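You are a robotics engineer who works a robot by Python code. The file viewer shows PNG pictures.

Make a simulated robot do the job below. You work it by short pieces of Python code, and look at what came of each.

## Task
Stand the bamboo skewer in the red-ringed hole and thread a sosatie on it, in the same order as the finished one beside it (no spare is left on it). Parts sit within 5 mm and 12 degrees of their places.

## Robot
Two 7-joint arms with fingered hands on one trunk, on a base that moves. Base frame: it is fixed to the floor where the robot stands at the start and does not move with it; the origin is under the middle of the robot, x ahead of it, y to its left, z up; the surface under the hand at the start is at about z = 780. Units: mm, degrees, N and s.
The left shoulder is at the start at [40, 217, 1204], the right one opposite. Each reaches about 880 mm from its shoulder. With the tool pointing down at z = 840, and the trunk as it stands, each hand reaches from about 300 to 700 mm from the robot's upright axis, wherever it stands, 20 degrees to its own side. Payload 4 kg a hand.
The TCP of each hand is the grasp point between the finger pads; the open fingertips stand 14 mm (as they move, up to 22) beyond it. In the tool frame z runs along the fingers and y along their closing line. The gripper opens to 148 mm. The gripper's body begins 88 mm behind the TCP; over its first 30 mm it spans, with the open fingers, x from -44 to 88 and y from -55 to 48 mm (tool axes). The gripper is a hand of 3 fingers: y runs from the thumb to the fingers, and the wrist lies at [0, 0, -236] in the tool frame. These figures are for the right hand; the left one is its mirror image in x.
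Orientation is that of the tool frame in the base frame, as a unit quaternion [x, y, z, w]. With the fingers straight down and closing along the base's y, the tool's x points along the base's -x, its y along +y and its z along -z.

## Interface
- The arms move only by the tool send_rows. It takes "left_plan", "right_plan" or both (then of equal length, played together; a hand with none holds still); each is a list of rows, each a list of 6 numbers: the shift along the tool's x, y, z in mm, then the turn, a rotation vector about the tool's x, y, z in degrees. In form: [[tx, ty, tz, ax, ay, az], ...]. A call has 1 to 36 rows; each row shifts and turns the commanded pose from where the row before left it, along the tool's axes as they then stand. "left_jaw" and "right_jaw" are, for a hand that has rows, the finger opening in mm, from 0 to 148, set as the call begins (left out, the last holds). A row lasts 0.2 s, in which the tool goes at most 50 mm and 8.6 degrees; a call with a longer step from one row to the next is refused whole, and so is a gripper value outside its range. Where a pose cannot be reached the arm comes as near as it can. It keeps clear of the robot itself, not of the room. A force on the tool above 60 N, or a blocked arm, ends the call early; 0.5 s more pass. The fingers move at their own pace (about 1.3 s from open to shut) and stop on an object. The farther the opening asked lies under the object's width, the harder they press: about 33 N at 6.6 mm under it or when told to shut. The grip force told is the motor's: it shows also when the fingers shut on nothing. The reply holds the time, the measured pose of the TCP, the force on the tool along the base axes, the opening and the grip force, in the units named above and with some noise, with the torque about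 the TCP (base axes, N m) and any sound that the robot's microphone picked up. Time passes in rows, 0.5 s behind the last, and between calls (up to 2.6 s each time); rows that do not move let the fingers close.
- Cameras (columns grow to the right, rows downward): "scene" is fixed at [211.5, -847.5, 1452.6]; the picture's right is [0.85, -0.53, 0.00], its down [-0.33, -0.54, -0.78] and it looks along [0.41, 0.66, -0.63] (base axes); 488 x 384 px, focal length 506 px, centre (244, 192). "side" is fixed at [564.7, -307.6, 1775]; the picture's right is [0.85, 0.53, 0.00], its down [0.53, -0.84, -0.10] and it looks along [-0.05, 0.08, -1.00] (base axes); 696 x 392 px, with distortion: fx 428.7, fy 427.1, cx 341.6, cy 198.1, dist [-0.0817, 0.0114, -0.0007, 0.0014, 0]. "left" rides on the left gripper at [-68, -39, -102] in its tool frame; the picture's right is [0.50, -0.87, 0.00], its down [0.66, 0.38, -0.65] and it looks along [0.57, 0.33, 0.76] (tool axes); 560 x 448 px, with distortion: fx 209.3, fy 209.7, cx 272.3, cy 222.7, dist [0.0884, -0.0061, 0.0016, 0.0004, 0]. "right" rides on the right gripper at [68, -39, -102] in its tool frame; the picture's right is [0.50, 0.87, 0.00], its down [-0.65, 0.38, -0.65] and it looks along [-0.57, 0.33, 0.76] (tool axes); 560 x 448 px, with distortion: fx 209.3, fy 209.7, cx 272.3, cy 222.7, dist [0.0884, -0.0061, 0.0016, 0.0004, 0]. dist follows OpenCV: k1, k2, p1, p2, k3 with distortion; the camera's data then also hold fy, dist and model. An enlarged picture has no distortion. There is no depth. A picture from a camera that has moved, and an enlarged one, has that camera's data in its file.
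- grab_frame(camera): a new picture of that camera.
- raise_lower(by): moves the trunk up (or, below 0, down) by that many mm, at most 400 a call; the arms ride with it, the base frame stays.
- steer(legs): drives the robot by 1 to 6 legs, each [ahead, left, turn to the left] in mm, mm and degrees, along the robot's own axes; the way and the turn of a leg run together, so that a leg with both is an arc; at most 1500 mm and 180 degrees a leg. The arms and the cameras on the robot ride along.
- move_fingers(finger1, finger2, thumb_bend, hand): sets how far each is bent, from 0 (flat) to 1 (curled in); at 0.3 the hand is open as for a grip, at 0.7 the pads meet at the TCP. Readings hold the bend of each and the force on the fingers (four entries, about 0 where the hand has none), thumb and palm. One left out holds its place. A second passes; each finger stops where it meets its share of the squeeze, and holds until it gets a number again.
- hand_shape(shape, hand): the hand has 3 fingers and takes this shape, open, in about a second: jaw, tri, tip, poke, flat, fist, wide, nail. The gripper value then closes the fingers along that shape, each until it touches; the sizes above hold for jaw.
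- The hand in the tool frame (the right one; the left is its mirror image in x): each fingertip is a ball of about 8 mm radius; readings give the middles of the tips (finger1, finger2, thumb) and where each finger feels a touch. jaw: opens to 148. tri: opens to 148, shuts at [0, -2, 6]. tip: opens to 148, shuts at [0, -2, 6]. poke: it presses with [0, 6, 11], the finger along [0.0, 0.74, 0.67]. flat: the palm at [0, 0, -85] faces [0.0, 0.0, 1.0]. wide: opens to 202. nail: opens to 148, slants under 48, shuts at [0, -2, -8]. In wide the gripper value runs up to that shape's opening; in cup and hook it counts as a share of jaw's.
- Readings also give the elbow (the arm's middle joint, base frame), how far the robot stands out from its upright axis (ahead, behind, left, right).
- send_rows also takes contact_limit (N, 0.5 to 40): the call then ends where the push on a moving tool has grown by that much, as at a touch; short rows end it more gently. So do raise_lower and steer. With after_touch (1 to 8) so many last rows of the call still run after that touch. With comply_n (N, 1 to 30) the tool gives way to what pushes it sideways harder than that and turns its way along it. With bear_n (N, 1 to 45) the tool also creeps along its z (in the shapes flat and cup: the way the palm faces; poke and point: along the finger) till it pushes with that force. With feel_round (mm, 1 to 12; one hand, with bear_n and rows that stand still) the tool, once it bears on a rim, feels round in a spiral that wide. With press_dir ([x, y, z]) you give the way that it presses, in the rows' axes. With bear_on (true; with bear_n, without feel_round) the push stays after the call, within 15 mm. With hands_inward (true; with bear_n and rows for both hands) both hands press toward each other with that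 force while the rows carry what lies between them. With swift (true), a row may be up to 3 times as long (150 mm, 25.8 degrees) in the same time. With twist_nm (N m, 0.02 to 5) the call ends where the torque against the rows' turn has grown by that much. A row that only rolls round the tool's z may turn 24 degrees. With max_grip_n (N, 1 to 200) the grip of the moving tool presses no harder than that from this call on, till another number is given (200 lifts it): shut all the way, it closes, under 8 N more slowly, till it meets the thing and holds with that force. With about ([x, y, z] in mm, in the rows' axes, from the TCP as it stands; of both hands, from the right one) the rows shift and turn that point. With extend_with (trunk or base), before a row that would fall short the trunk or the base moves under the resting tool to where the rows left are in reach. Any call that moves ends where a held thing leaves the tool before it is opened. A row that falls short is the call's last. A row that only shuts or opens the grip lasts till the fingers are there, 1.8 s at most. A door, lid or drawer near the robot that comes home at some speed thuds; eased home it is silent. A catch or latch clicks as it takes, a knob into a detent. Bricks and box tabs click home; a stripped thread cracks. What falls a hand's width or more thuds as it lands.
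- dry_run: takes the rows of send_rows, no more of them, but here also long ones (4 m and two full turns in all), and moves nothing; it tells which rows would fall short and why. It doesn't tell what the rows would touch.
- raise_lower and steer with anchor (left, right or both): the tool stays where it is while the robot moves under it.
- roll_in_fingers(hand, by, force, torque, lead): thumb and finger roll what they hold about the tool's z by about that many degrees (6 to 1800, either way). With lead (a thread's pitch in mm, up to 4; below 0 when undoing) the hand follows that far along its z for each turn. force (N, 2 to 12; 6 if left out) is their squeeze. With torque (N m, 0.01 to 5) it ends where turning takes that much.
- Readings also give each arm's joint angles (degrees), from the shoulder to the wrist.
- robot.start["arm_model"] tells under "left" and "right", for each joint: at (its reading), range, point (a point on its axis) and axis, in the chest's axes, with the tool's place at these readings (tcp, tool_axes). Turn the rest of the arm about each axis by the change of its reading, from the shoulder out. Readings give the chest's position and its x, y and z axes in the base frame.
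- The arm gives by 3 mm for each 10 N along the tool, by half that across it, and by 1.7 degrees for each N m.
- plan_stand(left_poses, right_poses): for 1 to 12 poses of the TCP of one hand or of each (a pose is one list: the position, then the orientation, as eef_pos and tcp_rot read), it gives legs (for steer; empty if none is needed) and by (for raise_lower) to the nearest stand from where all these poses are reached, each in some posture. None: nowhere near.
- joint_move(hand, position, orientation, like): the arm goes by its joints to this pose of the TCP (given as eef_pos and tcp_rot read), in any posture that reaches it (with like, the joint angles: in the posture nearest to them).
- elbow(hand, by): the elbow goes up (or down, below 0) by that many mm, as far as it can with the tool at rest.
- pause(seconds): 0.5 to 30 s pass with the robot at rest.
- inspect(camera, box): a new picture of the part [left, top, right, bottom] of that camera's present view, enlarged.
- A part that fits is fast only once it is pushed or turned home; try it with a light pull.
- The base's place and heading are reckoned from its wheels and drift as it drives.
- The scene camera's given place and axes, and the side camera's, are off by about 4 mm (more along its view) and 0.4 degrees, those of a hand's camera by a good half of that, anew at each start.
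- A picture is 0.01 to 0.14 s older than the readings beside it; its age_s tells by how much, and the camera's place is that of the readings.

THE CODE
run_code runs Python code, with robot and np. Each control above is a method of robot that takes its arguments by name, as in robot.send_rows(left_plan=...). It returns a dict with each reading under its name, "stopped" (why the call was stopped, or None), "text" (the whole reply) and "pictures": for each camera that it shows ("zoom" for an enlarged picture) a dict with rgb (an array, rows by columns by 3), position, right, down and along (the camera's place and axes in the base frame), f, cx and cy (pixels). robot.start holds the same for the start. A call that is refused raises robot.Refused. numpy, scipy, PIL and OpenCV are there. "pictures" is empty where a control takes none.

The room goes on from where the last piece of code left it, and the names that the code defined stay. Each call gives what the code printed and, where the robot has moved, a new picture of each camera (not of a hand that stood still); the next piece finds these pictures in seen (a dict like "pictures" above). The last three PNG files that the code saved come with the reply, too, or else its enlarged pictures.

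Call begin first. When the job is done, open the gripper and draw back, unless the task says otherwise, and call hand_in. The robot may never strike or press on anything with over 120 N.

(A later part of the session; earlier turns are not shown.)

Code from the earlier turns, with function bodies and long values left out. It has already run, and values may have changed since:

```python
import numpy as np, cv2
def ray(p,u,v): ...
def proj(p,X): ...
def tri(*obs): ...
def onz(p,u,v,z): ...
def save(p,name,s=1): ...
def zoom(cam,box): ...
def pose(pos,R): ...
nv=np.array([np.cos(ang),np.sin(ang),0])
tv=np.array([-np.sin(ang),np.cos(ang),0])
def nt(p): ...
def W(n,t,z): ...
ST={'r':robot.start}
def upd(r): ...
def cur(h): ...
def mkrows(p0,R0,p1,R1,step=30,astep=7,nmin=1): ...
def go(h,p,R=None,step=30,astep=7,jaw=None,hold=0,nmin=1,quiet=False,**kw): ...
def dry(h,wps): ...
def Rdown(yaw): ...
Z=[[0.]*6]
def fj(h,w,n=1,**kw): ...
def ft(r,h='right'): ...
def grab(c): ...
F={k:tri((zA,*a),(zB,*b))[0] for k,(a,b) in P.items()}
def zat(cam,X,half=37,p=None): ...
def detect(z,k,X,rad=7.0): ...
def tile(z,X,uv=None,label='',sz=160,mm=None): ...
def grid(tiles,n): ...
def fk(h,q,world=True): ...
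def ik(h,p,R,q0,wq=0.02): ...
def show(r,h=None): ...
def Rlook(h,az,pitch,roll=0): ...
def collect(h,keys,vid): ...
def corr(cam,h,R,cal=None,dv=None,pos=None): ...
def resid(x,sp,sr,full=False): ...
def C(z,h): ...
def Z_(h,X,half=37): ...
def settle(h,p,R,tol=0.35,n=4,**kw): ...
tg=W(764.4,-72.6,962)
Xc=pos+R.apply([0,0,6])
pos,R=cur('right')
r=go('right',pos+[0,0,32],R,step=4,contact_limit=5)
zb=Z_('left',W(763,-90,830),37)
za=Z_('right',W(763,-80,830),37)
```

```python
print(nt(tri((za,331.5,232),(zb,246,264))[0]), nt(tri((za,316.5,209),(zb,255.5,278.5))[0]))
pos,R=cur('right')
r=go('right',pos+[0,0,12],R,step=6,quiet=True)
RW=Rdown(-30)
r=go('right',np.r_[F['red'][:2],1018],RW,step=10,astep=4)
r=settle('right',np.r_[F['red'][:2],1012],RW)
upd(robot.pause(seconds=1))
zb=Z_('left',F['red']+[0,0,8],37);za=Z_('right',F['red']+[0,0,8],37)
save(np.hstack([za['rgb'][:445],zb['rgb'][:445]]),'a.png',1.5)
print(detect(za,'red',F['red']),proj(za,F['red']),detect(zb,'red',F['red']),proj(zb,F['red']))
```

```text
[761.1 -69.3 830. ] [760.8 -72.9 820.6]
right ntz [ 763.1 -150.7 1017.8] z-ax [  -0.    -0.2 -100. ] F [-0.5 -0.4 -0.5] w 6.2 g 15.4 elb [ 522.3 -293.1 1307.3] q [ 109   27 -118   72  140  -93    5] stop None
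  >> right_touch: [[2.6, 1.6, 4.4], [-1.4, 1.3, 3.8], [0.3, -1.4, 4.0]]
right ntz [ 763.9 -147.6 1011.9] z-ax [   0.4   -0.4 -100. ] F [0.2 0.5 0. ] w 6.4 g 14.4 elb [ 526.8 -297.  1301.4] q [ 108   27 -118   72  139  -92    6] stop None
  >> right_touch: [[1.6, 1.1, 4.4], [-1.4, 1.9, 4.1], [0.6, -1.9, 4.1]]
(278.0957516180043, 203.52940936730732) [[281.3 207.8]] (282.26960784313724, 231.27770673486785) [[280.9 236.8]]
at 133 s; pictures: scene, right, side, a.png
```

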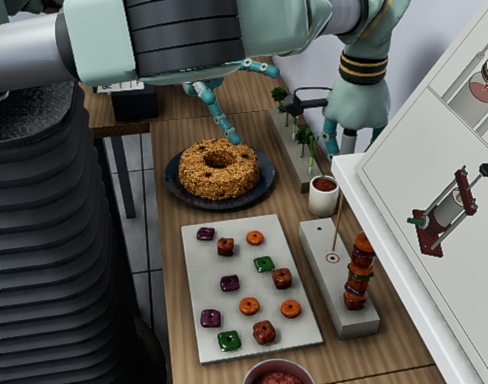

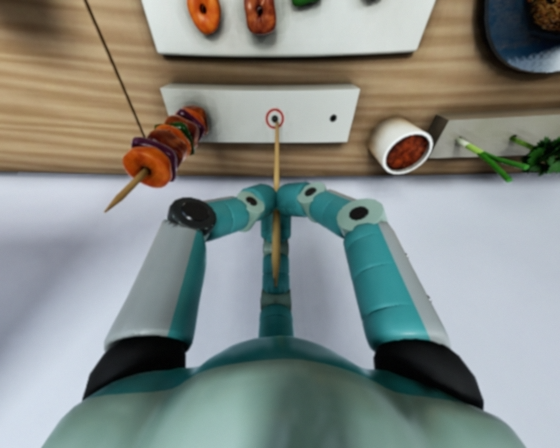

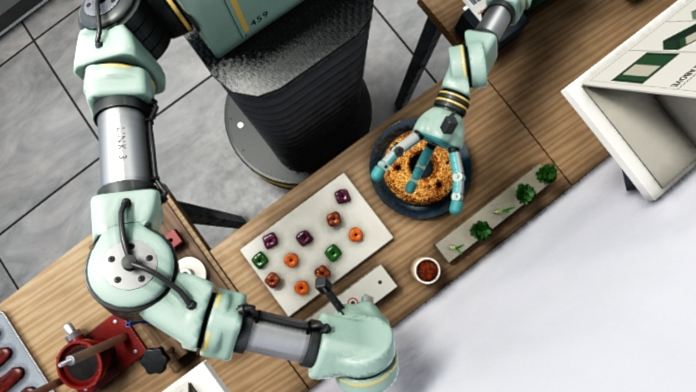

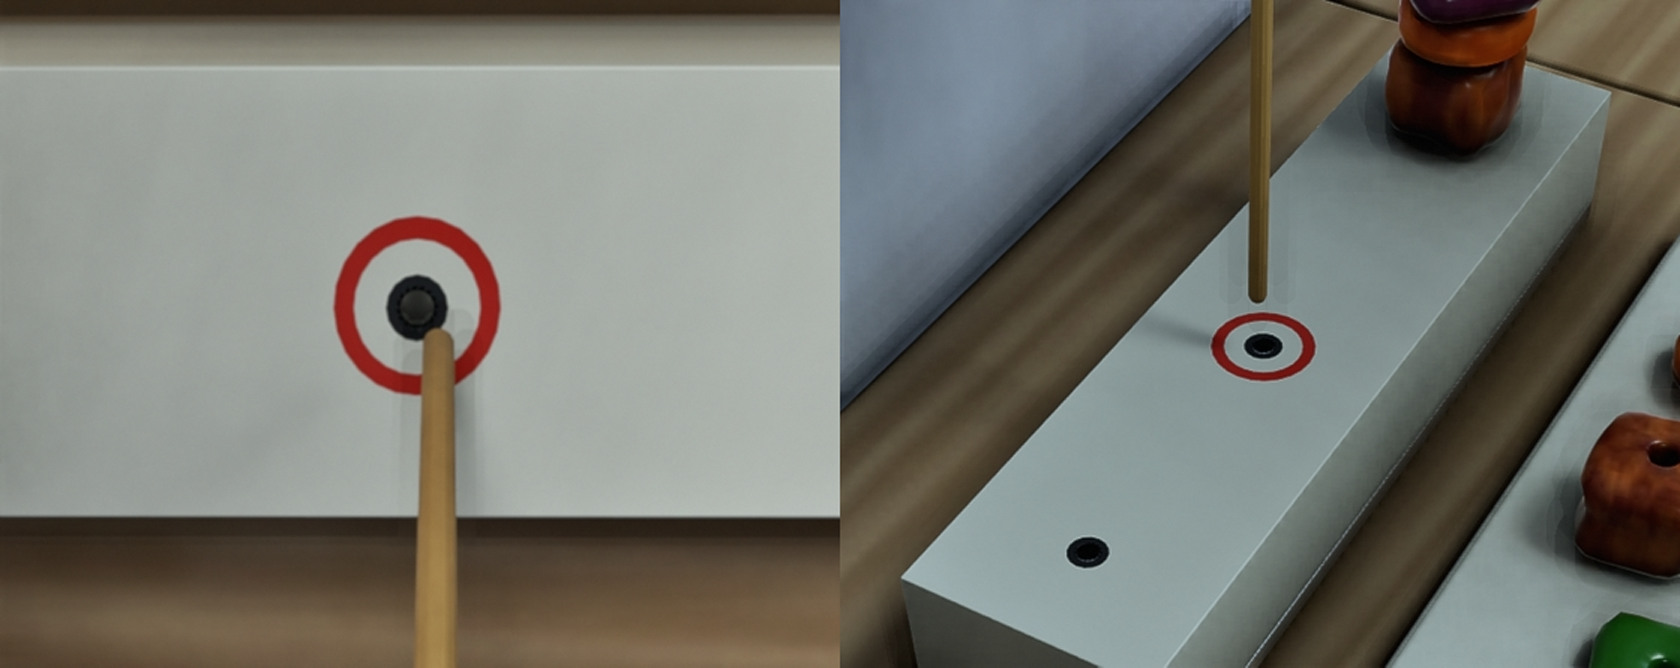

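```python
def anchor(z,uv=None,X=None):
    X=F['red'] if X is None else X
    if uv is None: uv=detect(z,'red',X)
    o,d=ray(z,*uv);e=X-o;e=e-d*(e@d);c=dict(z);c['position']=z['position']+e;return c
B,e=tri((anchor(za),292.3,228.5),(anchor(zb),278.3,196));print(nt(B)-nt(F['red']),e)
pos,R=cur('right');print('in tool',R.inv().apply(B-pos))
def rel(h,d,n=None,hold=1,**kw):
    R=cur(h)[1];d=np.array(d,float);n=n or max(1,int(np.ceil(np.linalg.norm(d)/3)))
    rows=[list(map(float,R.inv().apply(d/n)))+[0.,0.,0.]]*n+Z*hold
    r=upd(robot.send_rows(**{h+'_plan':rows},**kw));show(r,h);return r
d=F['red']+[0,0,6]-B
r=rel('right',d,n=5,hold=3)
zb=Z_('left',F['red']+[0,0,8],37);za=Z_('right',F['red']+[0,0,8],37)
save(np.hstack([za['rgb'][122:322,180:380],zb['rgb'][122:322,180:380]]),'a.png',4)
print(detect(za,'red',F['red']),proj(za,F['red']),detect(zb,'red',F['red']),proj(zb,F['red']))
```

```text
[ 0.1  2.9 17.2] [0. 0.]
in tool [  2.9   1.5 177.8]
right ntz [ 763.9 -149.7 1001.3] z-ax [   0.4   -0.4 -100. ] F [-0.4 -0.7 -0.5] w 6.4 g 14.6 elb [ 527.2 -296.7 1294.1] q [ 107   27 -118   72  138  -91    5] stop None
  >> right_touch: [[1.4, 0.4, 3.5], [-0.7, 1.1, 4.6], [-0.1, -2.4, 4.1]]
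(280.904961743566, 201.51009351572762) [[279.5 206.4]] (282.27230857800805, 231.54289004029934) [[281. 237.]]
at 135 s; pictures: scene, right, side, a.png
```

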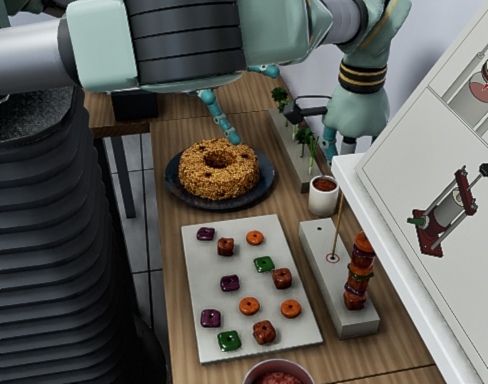

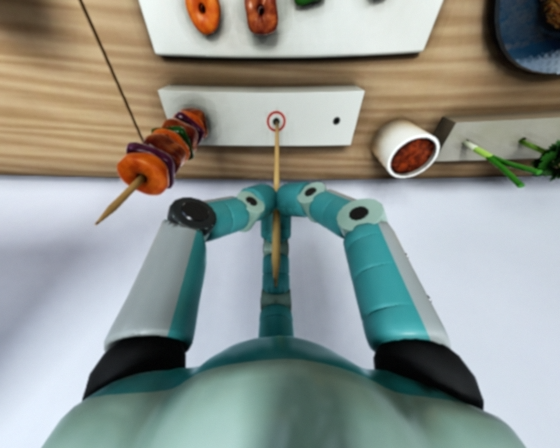

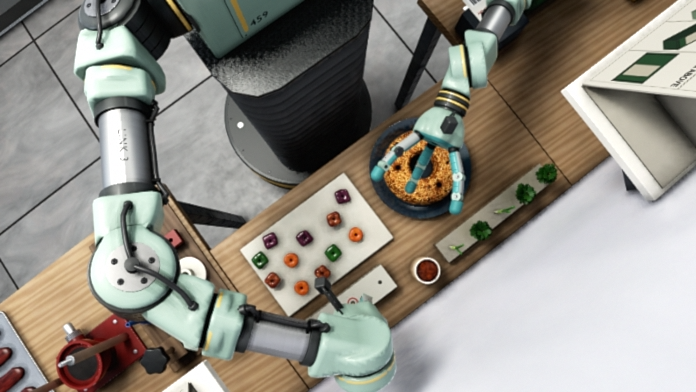

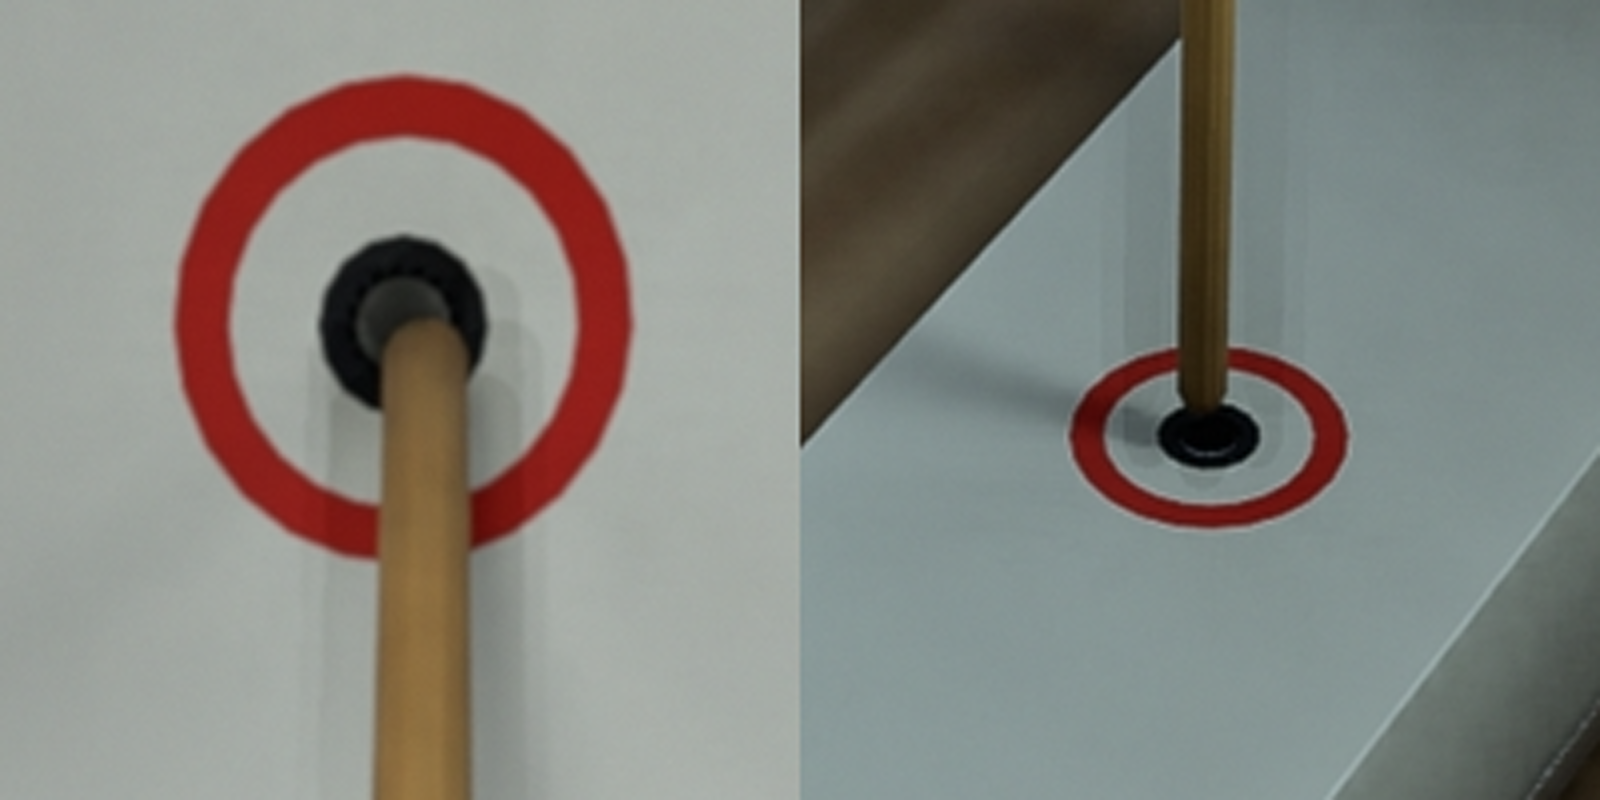

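```python
B,e=tri((anchor(za),180+425/4,122+358/4),(anchor(zb),180+402/4,122+388/4));print(nt(B)-nt(F['red']),e)
d=F['red']-B;d[2]=-2
r=rel('right',d,n=2,hold=1)
r=rel('right',[0,0,-12],n=10,hold=1,contact_limit=2.5)
zb=Z_('left',F['red']+[0,0,8],37);za=Z_('right',F['red']+[0,0,8],37)
save(np.hstack([za['rgb'][122:322,180:380],zb['rgb'][122:322,180:380]]),'a.png',3)
```

```text
[0.2 1.  6.2] [0. 0.]
right ntz [ 764.2 -151.8  999.3] z-ax [   0.6   -0.4 -100. ] F [ 0.3  0.  -0.4] w 6.4 g 15.6 elb [ 525.3 -296.5 1294.3] q [ 107   27 -118   72  138  -91    5] stop None
  >> right_touch: [[1.5, 1.5, 3.3], [-0.9, 1.1, 4.5], [-0.1, -1.6, 3.8]]
right ntz [ 763.4 -153.1  990.7] z-ax [   0.6   -0.4 -100. ] F [ 0.  -0.1  0.4] w 0.0 g 10.3 elb [ 527.9 -299.9 1288. ] q [ 106   27 -118   72  137  -90    5] stop stopped in row 9 (right hand): the held thing left the tool; the commanded pose is now the measured one
at 138 s; pictures: scene, right, side, a.png
```

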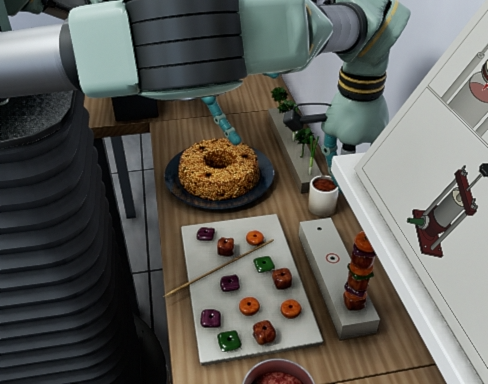

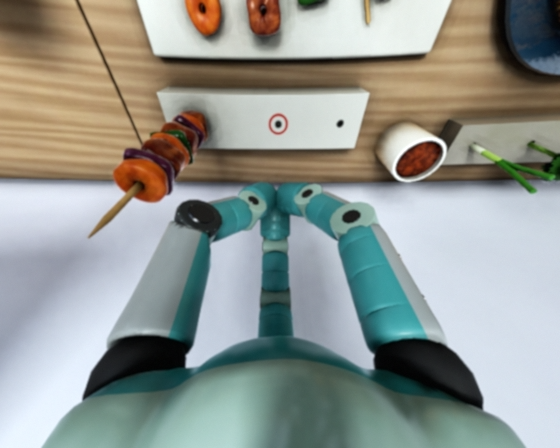

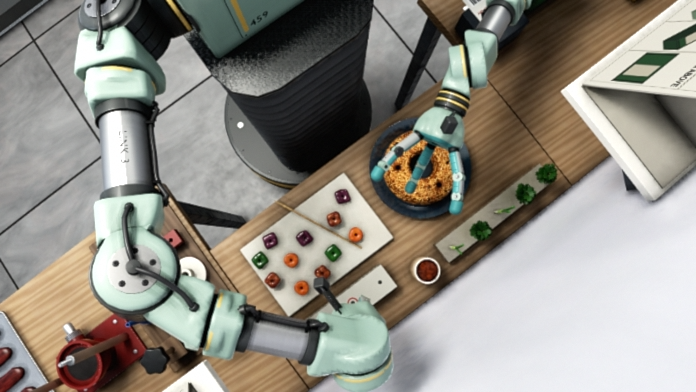

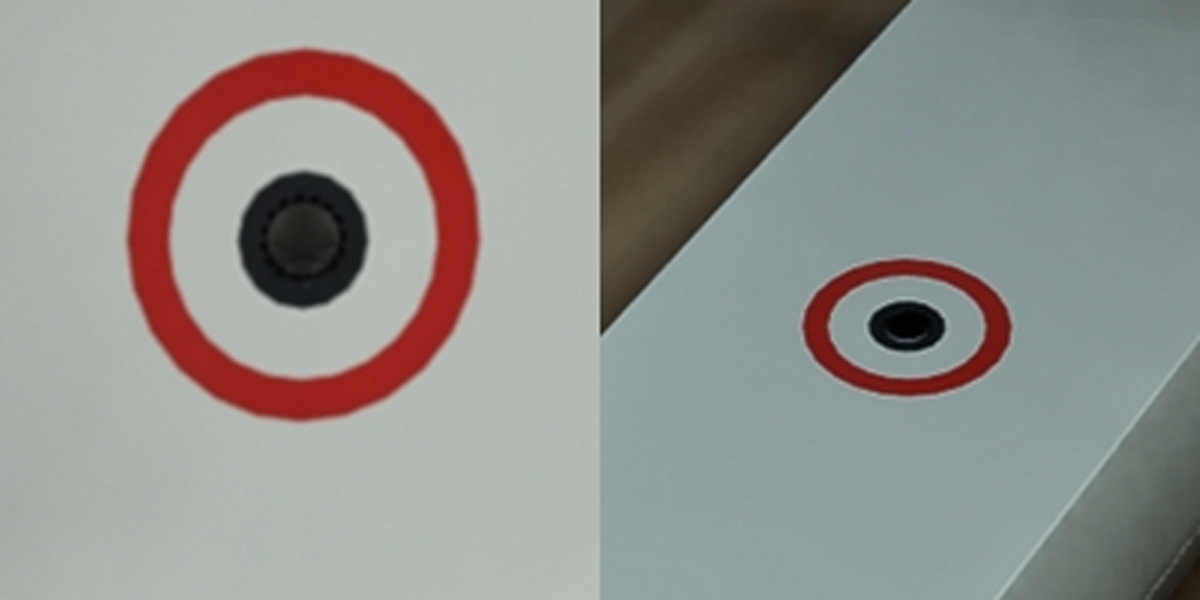

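```python
print(r['text'])
z1=zoom('scene',[150,205,300,325]);z2=zoom('side',[262,185,392,265]);z3=Z_('left',W(560,-100,795),70)
save(z1,'a.png',2);save(z2,'b.png',2);save(z3,'c.png',2)
```

```text
time: 138.0
left_eef_pos: [623.5, -165.3, 1010.7]
left_tcp_rot: [0.334, 0.691, -0.53, 0.361]
left_force: [0.6, -0.1, 0.6]
left_moment: [0.01, 0.01, -0.01]
left_gripper_width: 148.2
left_grasp_force: 0.0
left_shape: jaw
left_bend: [0.3, 0.3, 0.3]
left_finger forces: [0.0, 0.0, 0.0, 0.0, 0.0, 0.0]
left_fingertips: [[-70.8, 40.1, 6.0], [71.5, 41.0, 6.2], [-0.5, -82.5, 5.4]]
left_joint angles: [41.1, 45.4, -59.3, 126.3, -149.6, 27.7, -45.9]
left_elbow: [562.4, 341.3, 1008.3]
right_eef_pos: [654.2, -422.2, 990.7]
right_tcp_rot: [0.433, 0.901, -0.002, 0.003]
right_force: [0.0, -0.1, 0.4]
right_moment: [0.03, 0.0, -0.01]
right_gripper_width: 0.0
right_grasp_force: 10.3
right_shape: jaw
right_bend: [0.7, 0.7, 0.7]
right_finger forces: [0.1, 0.0, 0.0, 0.0, 0.0, 0.0]
right_fingertips: [[6.6, 3.9, 6.7], [-5.9, 2.7, 5.5], [0.3, -6.9, 6.0]]
right_joint angles: [106.4, 27.4, -118.0, 72.4, 136.7, -90.1, 5.1]
right_elbow: [381.3, -472.5, 1288.0]
right joints allow a turn about the tool's z of: [180.0, -210.0]
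trunk travel left (down, up): [-378.0, 128.0]
robot x, y, heading: [172.0, 1.8, -21.6]
stands out: [660.0, 276.0, 534.0, 442.0]
chest position: [177.9, 0.3, 1205.1]
chest axes: [[0.9285, -0.3714, -0.0046], [0.3714, 0.9285, -0.0002], [0.0043, -0.0015, 1.0]]
stopped in row 9 (right hand): the held thing left the tool; the commanded pose is now the measured one
at 138 s; pictures: a.png, b.png, c.png
```

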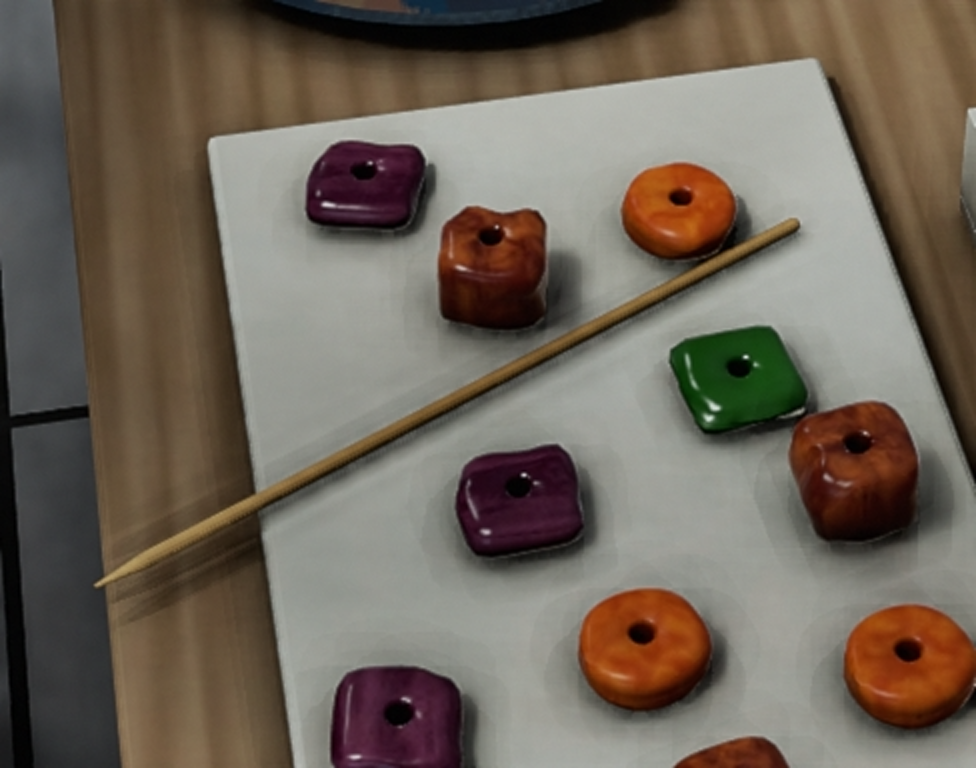

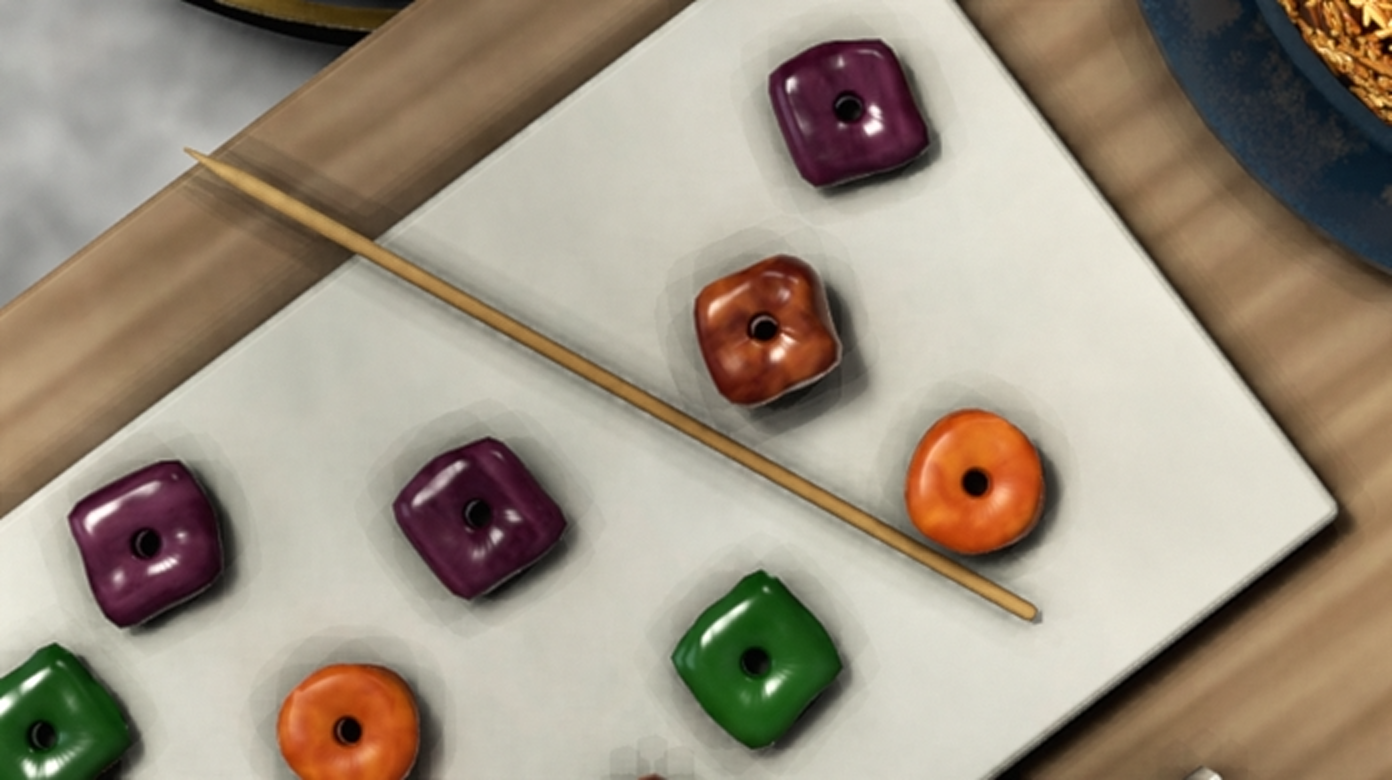

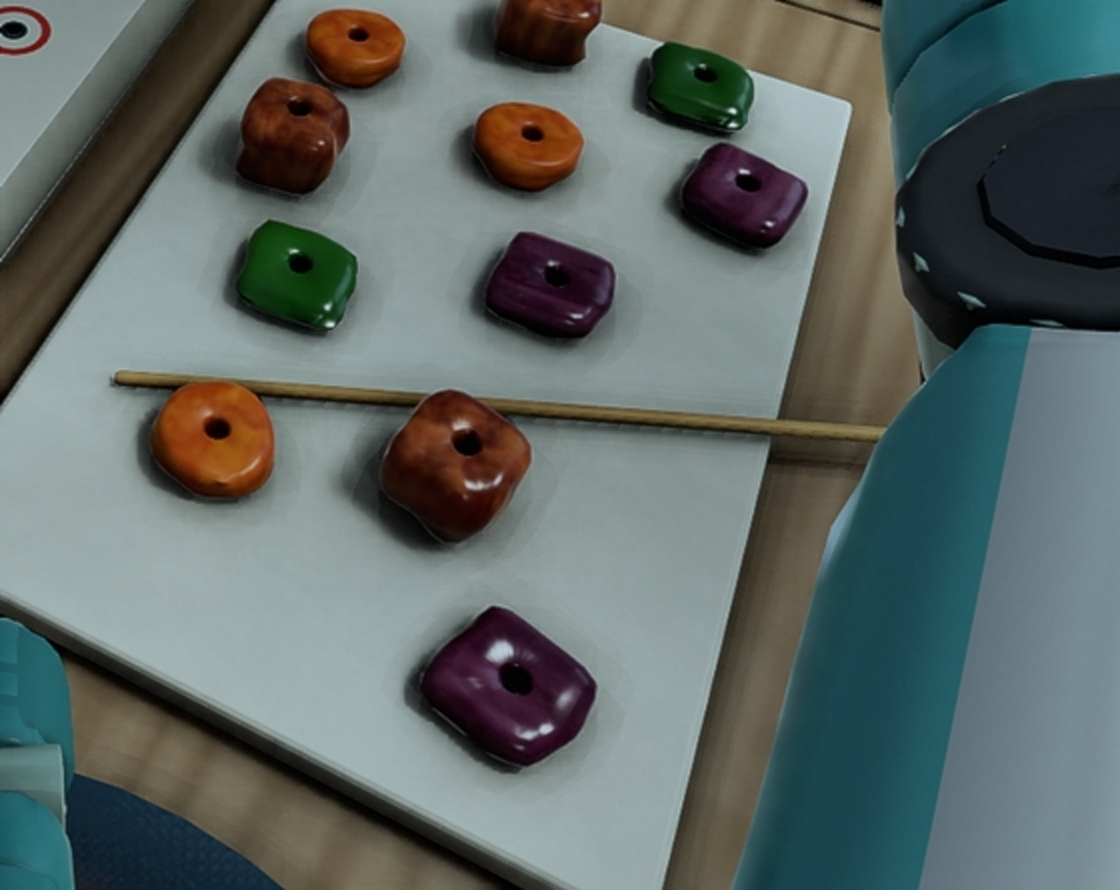

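```python
r=go('right',W(730,-120,1050),RW,jaw=30,quiet=True)
r=go('right',W(705,-50,1040),RW)
for w in [30,20,15,12,8,30]:
    r=fj('right',w,4);print(w,end=' ');ft(r)
r=upd(robot.hand_shape(shape='nail',hand='right'))
ims=[]
for w in [30,20,14,8,0]:
    r=fj('right',w,4);print(w,end=' ');ft(r)
    if w in(20,0):
        pos,R=cur('right')
        ims.append(np.hstack([Z_('left',pos+[0,0,8],37)['rgb'][:440],Z_('right',pos+[0,0,8],40)['rgb'][:440]]))
save(np.vstack(ims),'a.png',1.4)
```

```text
right ntz [ 703.5  -50.9 1039.5] z-ax [  -0.2    0.6 -100. ] F [-0.7 -0.5  0.4] w 29.7 g 0.1 elb [ 520.6 -261.9 1339.1] q [ 115   21 -118   87  141  -88   22] stop None
30 jaw 29.7 0.1 [0.62, 0.62, 0.62] [[20.6, 12.9, 6.5], [-19.5, 11.0, 6.2], [-0.7, -23.2, 5.9]] [0.1, 0.0, 0.0, 0.0, 0.1, 0.1]
20 jaw 20.5 0.0 [0.65, 0.65, 0.65] [[15.4, 8.7, 6.3], [-16.7, 9.0, 6.3], [-0.8, -17.2, 6.7]] [0.0, 0.0, 0.0, 0.1, 0.0, 0.0]
15 jaw 14.8 0.0 [0.66, 0.66, 0.66] [[13.4, 7.1, 6.3], [-13.6, 7.2, 6.0], [-0.2, -15.2, 5.5]] [0.0, 0.0, 0.1, 0.0, 0.0, 0.1]
12 jaw 11.9 0.0 [0.68, 0.68, 0.67] [[11.1, 6.1, 5.0], [-11.3, 6.2, 4.5], [-0.2, -12.8, 6.5]] [0.1, 0.1, 0.1, 0.0, 0.0, 0.2]
8 jaw 8.5 0.0 [0.69, 0.68, 0.68] [[9.8, 5.4, 5.2], [-10.2, 4.7, 6.4], [-0.2, -11.2, 5.1]] [0.1, 0.0, 0.0, 0.1, 0.0, 0.0]
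30 jaw 30.4 0.1 [0.62, 0.62, 0.62] [[19.4, 10.8, 6.2], [-20.2, 11.7, 6.2], [1.0, -21.8, 5.9]] [0.0, 0.1, 0.0, 0.1, 0.0, 0.0]
30 nail 30.1 0.1 [0.67, 0.67, 0.56] [[20.6, 11.3, -8.8], [-20.0, 11.2, -8.0], [-0.3, -22.7, -8.3]] [0.0, 0.0, 0.1, 0.0, 0.0, 0.1]
20 nail 18.6 0.1 [0.7, 0.71, 0.58] [[14.7, 8.9, -7.6], [-14.7, 8.9, -9.4], [-0.4, -18.3, -7.8]] [0.0, 0.0, 0.0, 0.0, 0.0, 0.0]
14 nail 13.3 0.1 [0.72, 0.72, 0.6] [[13.0, 6.3, -7.1], [-13.1, 6.6, -7.5], [0.1, -14.5, -8.0]] [0.0, 0.0, 0.0, 0.1, 0.0, 0.1]
8 nail 7.6 0.1 [0.73, 0.73, 0.61] [[10.0, 5.7, -8.2], [-10.3, 6.3, -7.3], [0.1, -12.3, -7.9]] [0.0, 0.1, 0.0, 0.0, 0.0, 0.0]
0 nail 0.0 14.8 [0.75, 0.75, 0.85] [[6.1, 3.3, -9.4], [-4.9, 3.3, -8.3], [0.4, -5.9, -9.3]] [0.0, 0.1, 0.0, 0.1, 0.1, 0.0]
at 157 s; pictures: scene, right, side, a.png
```

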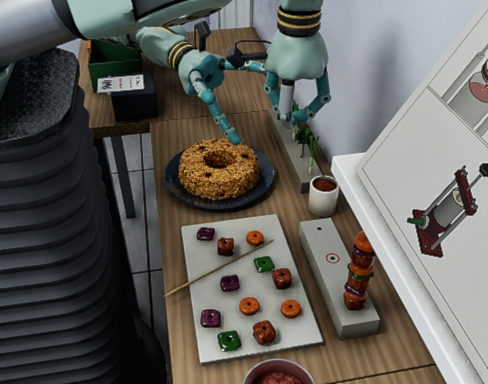

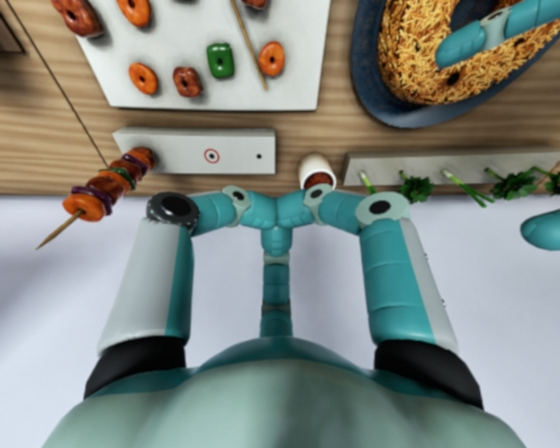

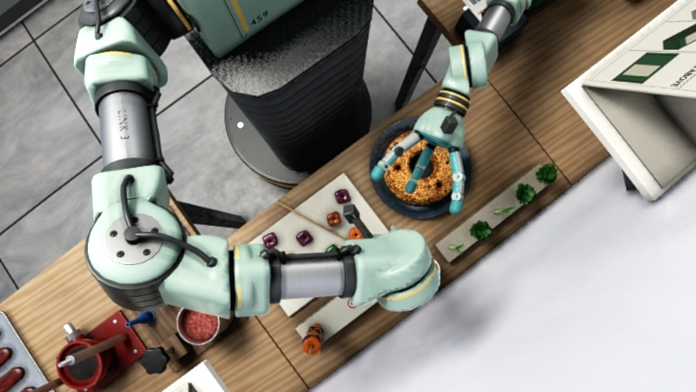

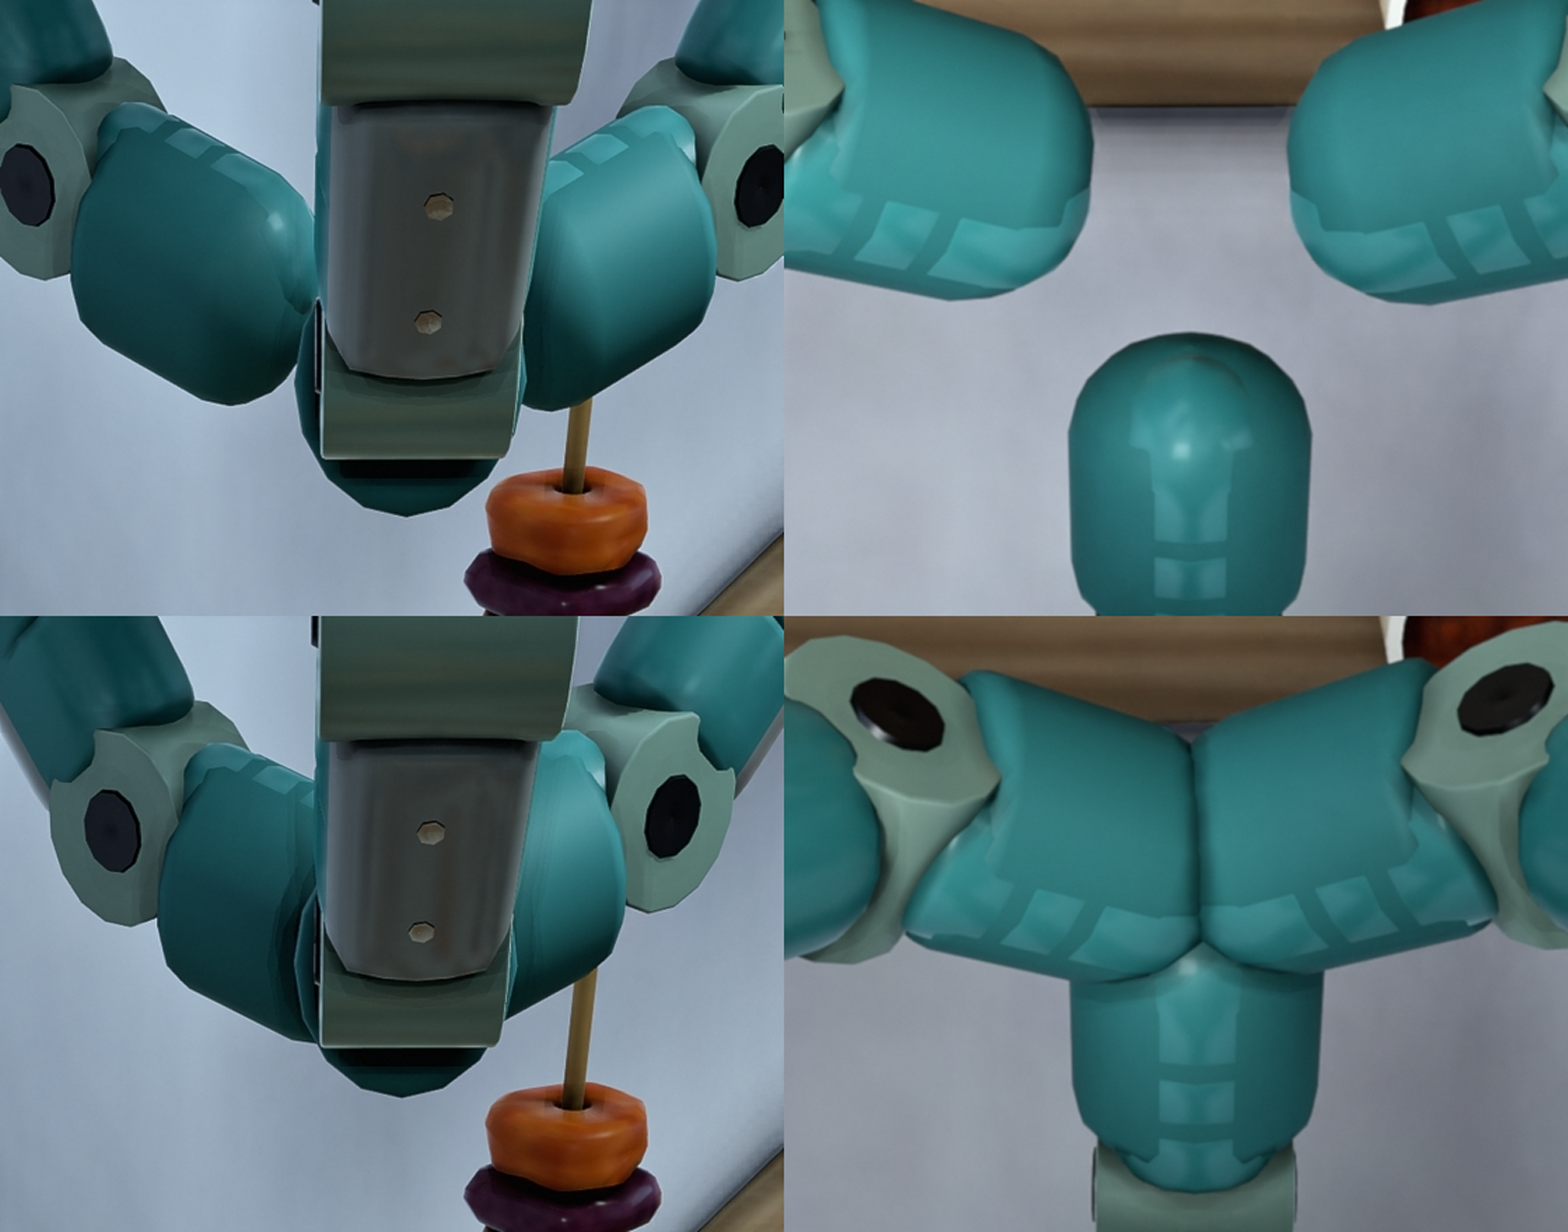

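```python
r=fj('right',30,3,max_grip_n=5)
r=go('right',W(600,-120,1000),Rdown(10),quiet=True)
r=go('right',W(560,-130,900),Rdown(19))
upd(robot.pause(seconds=0.6))
def topview(z,zc,n0,n1,t0,t1,s=5):
    nn,tt=np.meshgrid(np.arange(n1,n0,-1/s),np.arange(t1,t0,-1/s),indexing='ij')
    X=nn[...,None]*nv+tt[...,None]*tv+np.array([0,0,zc])
    Y=X-z['position'];d=Y@z['along']
    u=(Y@z['right'])/d*z['f']+z['cx']-.5;v=(Y@z['down'])/d*z['f']+z['cy']-.5
    im=cv2.remap(z['rgb'],u.astype(np.float32),v.astype(np.float32),cv2.INTER_CUBIC)
    for n_ in range(int(np.ceil(n0/20))*20,int(n1),20):
        y=int((n1-n_)*s);cv2.line(im,(0,y),(12,y),(255,255,0),1);cv2.putText(im,str(n_),(14,y+4),0,0.4,(255,255,0),1)
    for t_ in range(int(np.ceil(t0/20))*20,int(t1),20):
        x_=int((t1-t_)*s);cv2.line(im,(x_,0),(x_,12),(255,255,0),1);cv2.putText(im,str(t_),(x_-12,24),0,0.4,(255,255,0),1)
    return im
zr=Z_('right',W(545,-112,790),110);zl=Z_('left',W(560,-105,790),70)
save(np.hstack([topview(zr,790,450,700,-190,-30,4),topview(zl,790,450,700,-190,-30,4)]),'a.png')
```

```text
right ntz [ 558.8 -129.4  899.1] z-ax [  -0.5   -0.4 -100. ] F [ 0.7  0.2 -0.4] w 28.3 g 0.1 elb [ 484.8 -383.4 1236.9] q [  98   43 -115  124  108  -84   -4] stop None
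at 162 s; pictures: scene, right, side, a.png
```

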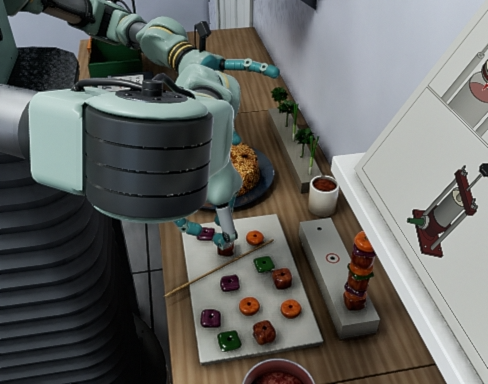

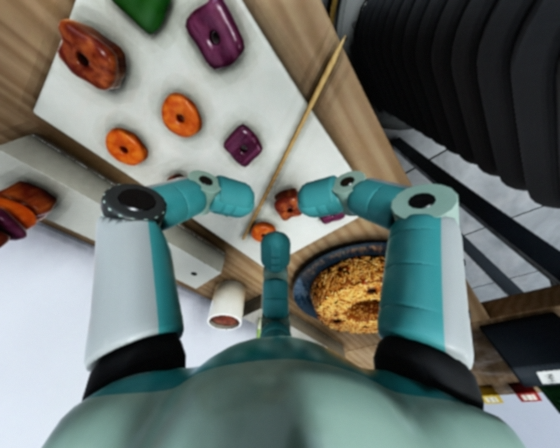

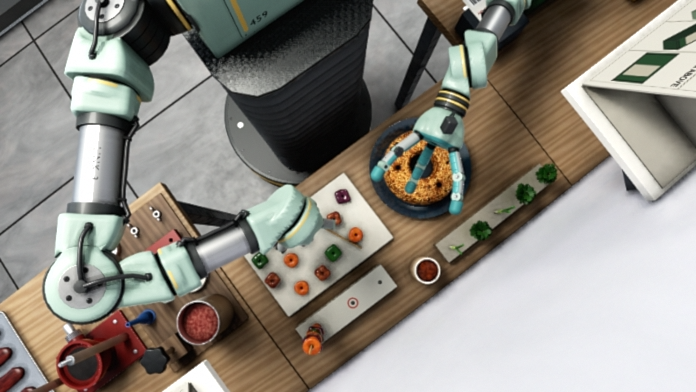

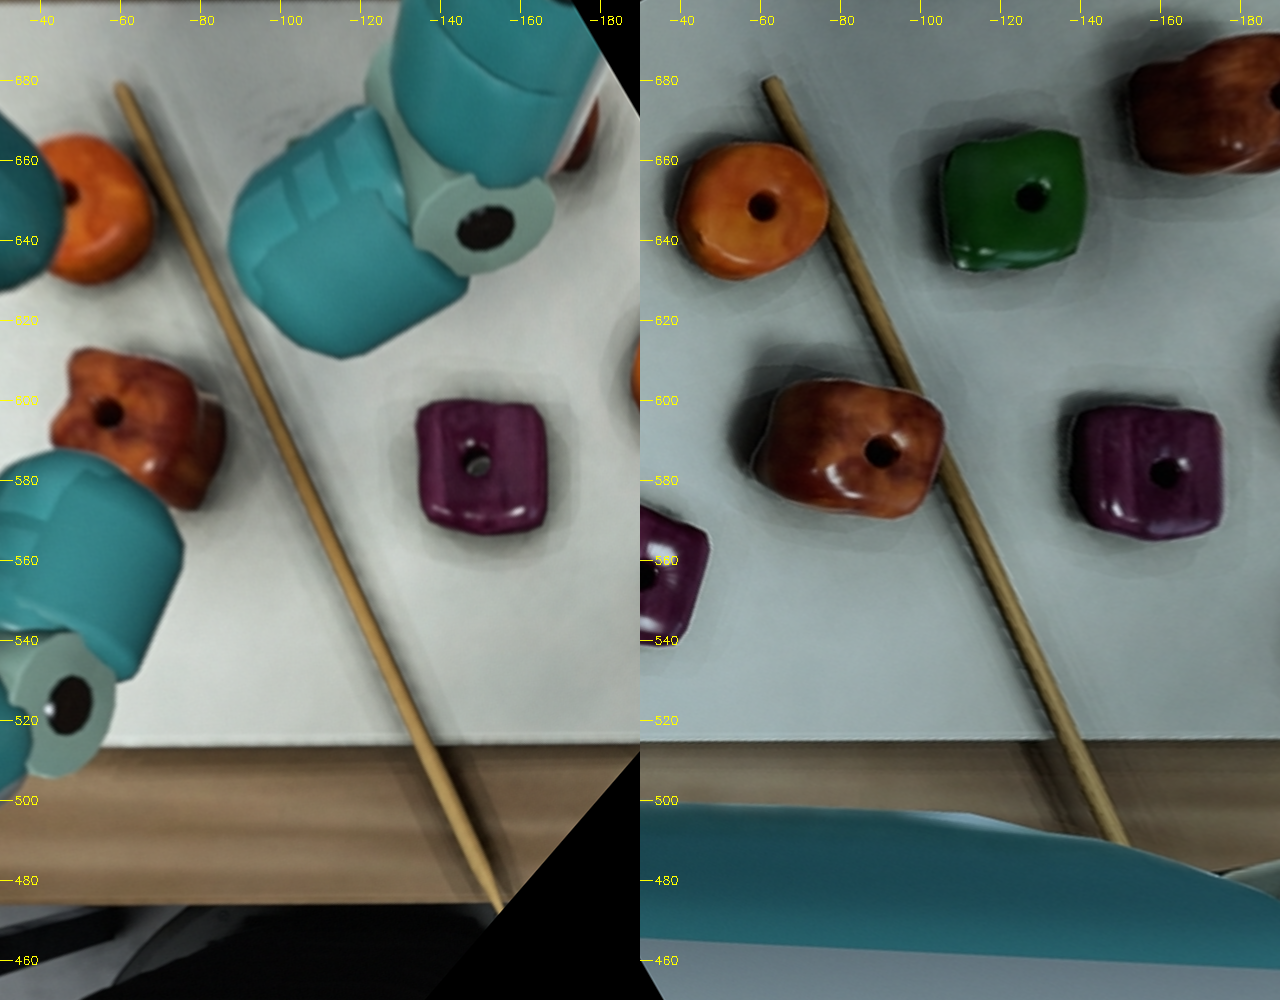

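```python
RP=Rdown(24.65)
rodP=W(538,-124.6,790.5)
tg=rodP+RP.apply([0,4.5,0]);tg[2]=830
r=go('right',tg,RP,jaw=24,step=15)
tg[2]=806
r=go('right',tg,RP,step=6,contact_limit=3)
upd(robot.pause(seconds=0.6));ft(ST['r'])
zr=Z_('right',rodP,50);zl=Z_('left',rodP+[0,0,10],45)
save(np.hstack([zr['rgb'][:440],zl['rgb'][:440]]),'a.png',1.4)
save(topview(zr,790.5,490,590,-175,-75,6),'b.png')
```

```text
right ntz [ 536.2 -121.3  831.7] z-ax [  -0.7    0.6 -100. ] F [-0.5 -0.3 -0.1] w 23.1 g 0.0 elb [ 487.8 -373.3 1180.5] q [  88   41 -116  124   95  -80   -5] stop None
right ntz [ 536.9 -120.9  806.2] z-ax [  -0.2   -0.5 -100. ] F [ 0.1 -0.2  0.2] w 23.1 g 0.1 elb [ 491.5 -370.6 1162.1] q [  84   40 -117  122   91  -80   -5] stop None
nail 23.1 0.1 [0.68, 0.69, 0.57] [[17.8, 9.7, -8.0], [-16.7, 10.4, -8.0], [-0.6, -20.3, -8.3]] [0.0, 0.1, 0.0, 0.0, 0.1, 0.0]
at 165 s; pictures: scene, right, side, a.png, b.png
```

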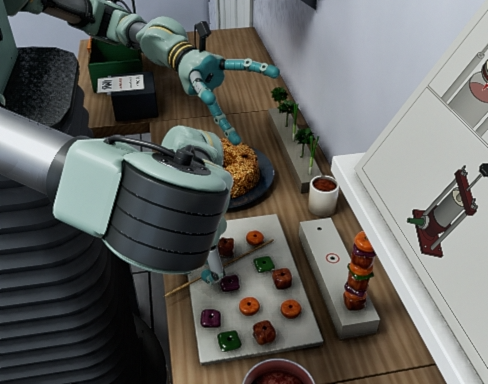

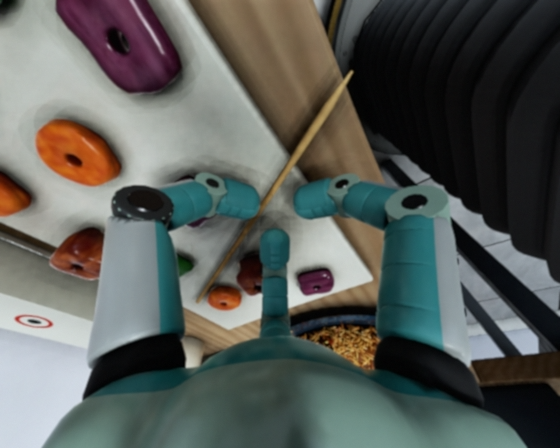

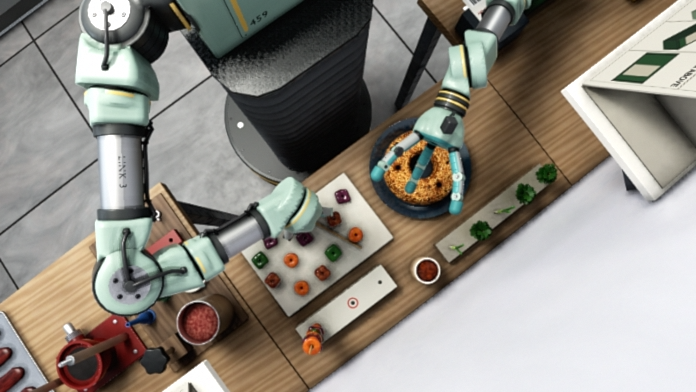

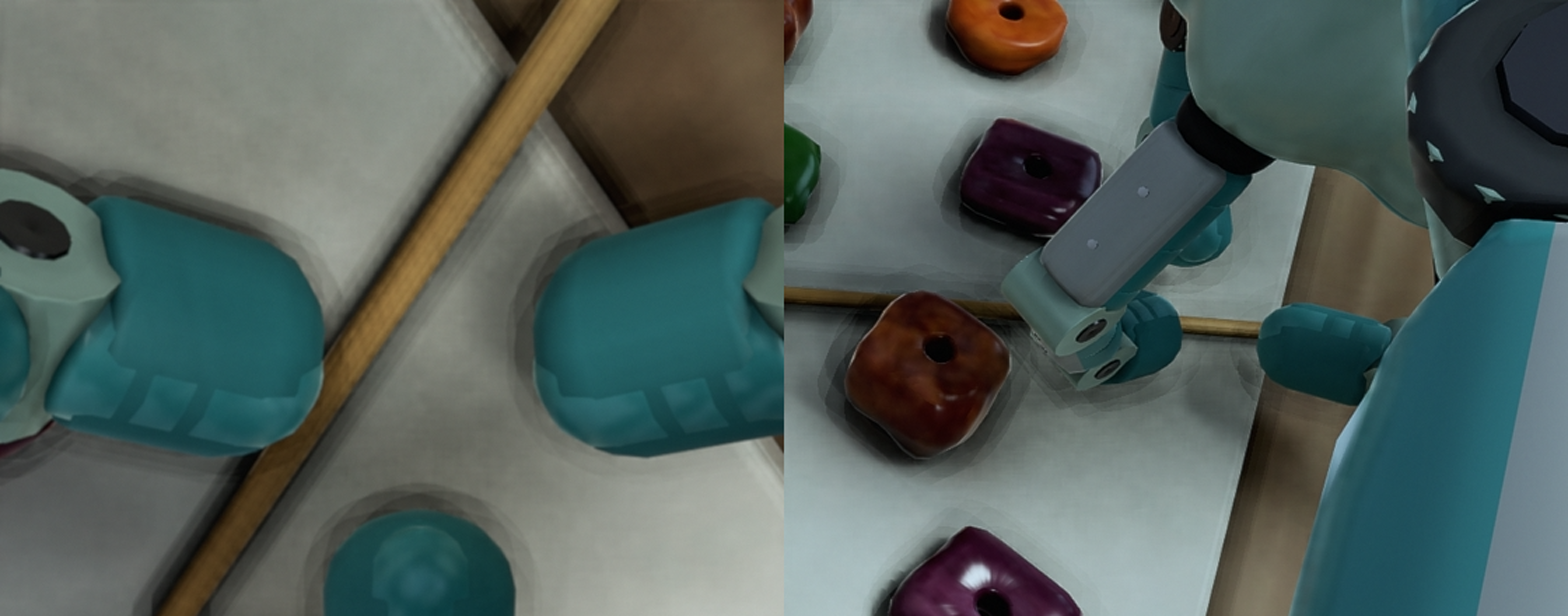

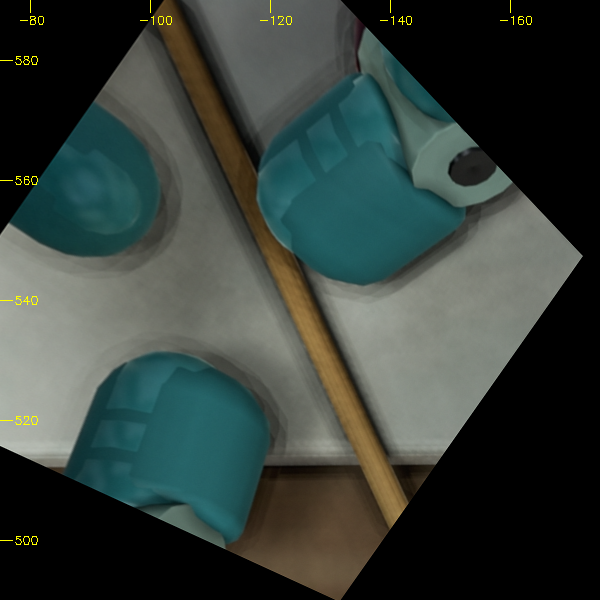

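```python
RP=Rdown(23.8)
pos,R=cur('right');tg=pos.copy();tg[2]=796
r=go('right',tg,RP,step=2.5,contact_limit=2.5,hold=1);ft(r)
if not r['stopped']:
    r=rel('right',[0,0,-11],n=14,hold=0,contact_limit=2.5);ft(r)
r=upd(robot.pause(seconds=0.6));show(r,'right');ft(r);print(r['right_mean force'])
zr=Z_('right',rodP,50);zl=Z_('left',rodP+[0,0,10],37)
save(np.hstack([zr['rgb'][:440],zl['rgb'][:440]]),'a.png',1.4)
```

```text
right ntz [ 536.9 -119.6  796.3] z-ax [  -0.2   -0.5 -100. ] F [-0.1  0.5  0.6] w 23.1 g 0.1 elb [ 494.7 -367.2 1154. ] q [  83   40 -117  121   89  -79   -5] stop None
nail 23.1 0.1 [0.68, 0.69, 0.57] [[17.8, 9.7, -8.0], [-16.7, 10.4, -8.0], [-0.6, -20.3, -8.3]] [0.1, 0.1, 0.1, 0.1, 0.0, 0.1]
right ntz [ 536.5 -120.6  792.9] z-ax [   0.6    0.  -100. ] F [-0.1 -0.5  0.8] w 23.1 g 0.2 elb [ 491.6 -369.3 1153. ] q [  82   40 -117  121   88  -78   -4] stop stopped in row 8 (right hand): the force on the tool changed by as much as was asked; the commanded pose now lies on the row's line, as far along as the tool got
  >> right_touch: [-, -, [0.5, -20.1, -0.1]]
nail 23.1 0.2 [0.69, 0.69, 0.57] [[16.8, 10.2, -8.1], [-16.7, 10.4, -8.0], [-0.6, -20.3, -8.3]] [0.1, 0.1, 0.1, 0.0, 0.5, 0.1]
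right ntz [ 536.5 -120.5  792.8] z-ax [   0.6    0.  -100. ] F [-0.6 -0.2  2.1] w 23.7 g 0.0 elb [ 491.6 -369.3 1153. ] q [  82   40 -117  121   88  -78   -4] stop None
nail 23.7 0.0 [0.69, 0.69, 0.57] [[16.8, 10.2, -8.1], [-16.7, 10.4, -8.0], [-0.6, -20.3, -8.3]] [0.3, 0.1, 0.1, 0.1, 0.4, 0.1]
[0.26, -0.01, 0.63]
at 169 s; pictures: scene, right, side, a.png
```

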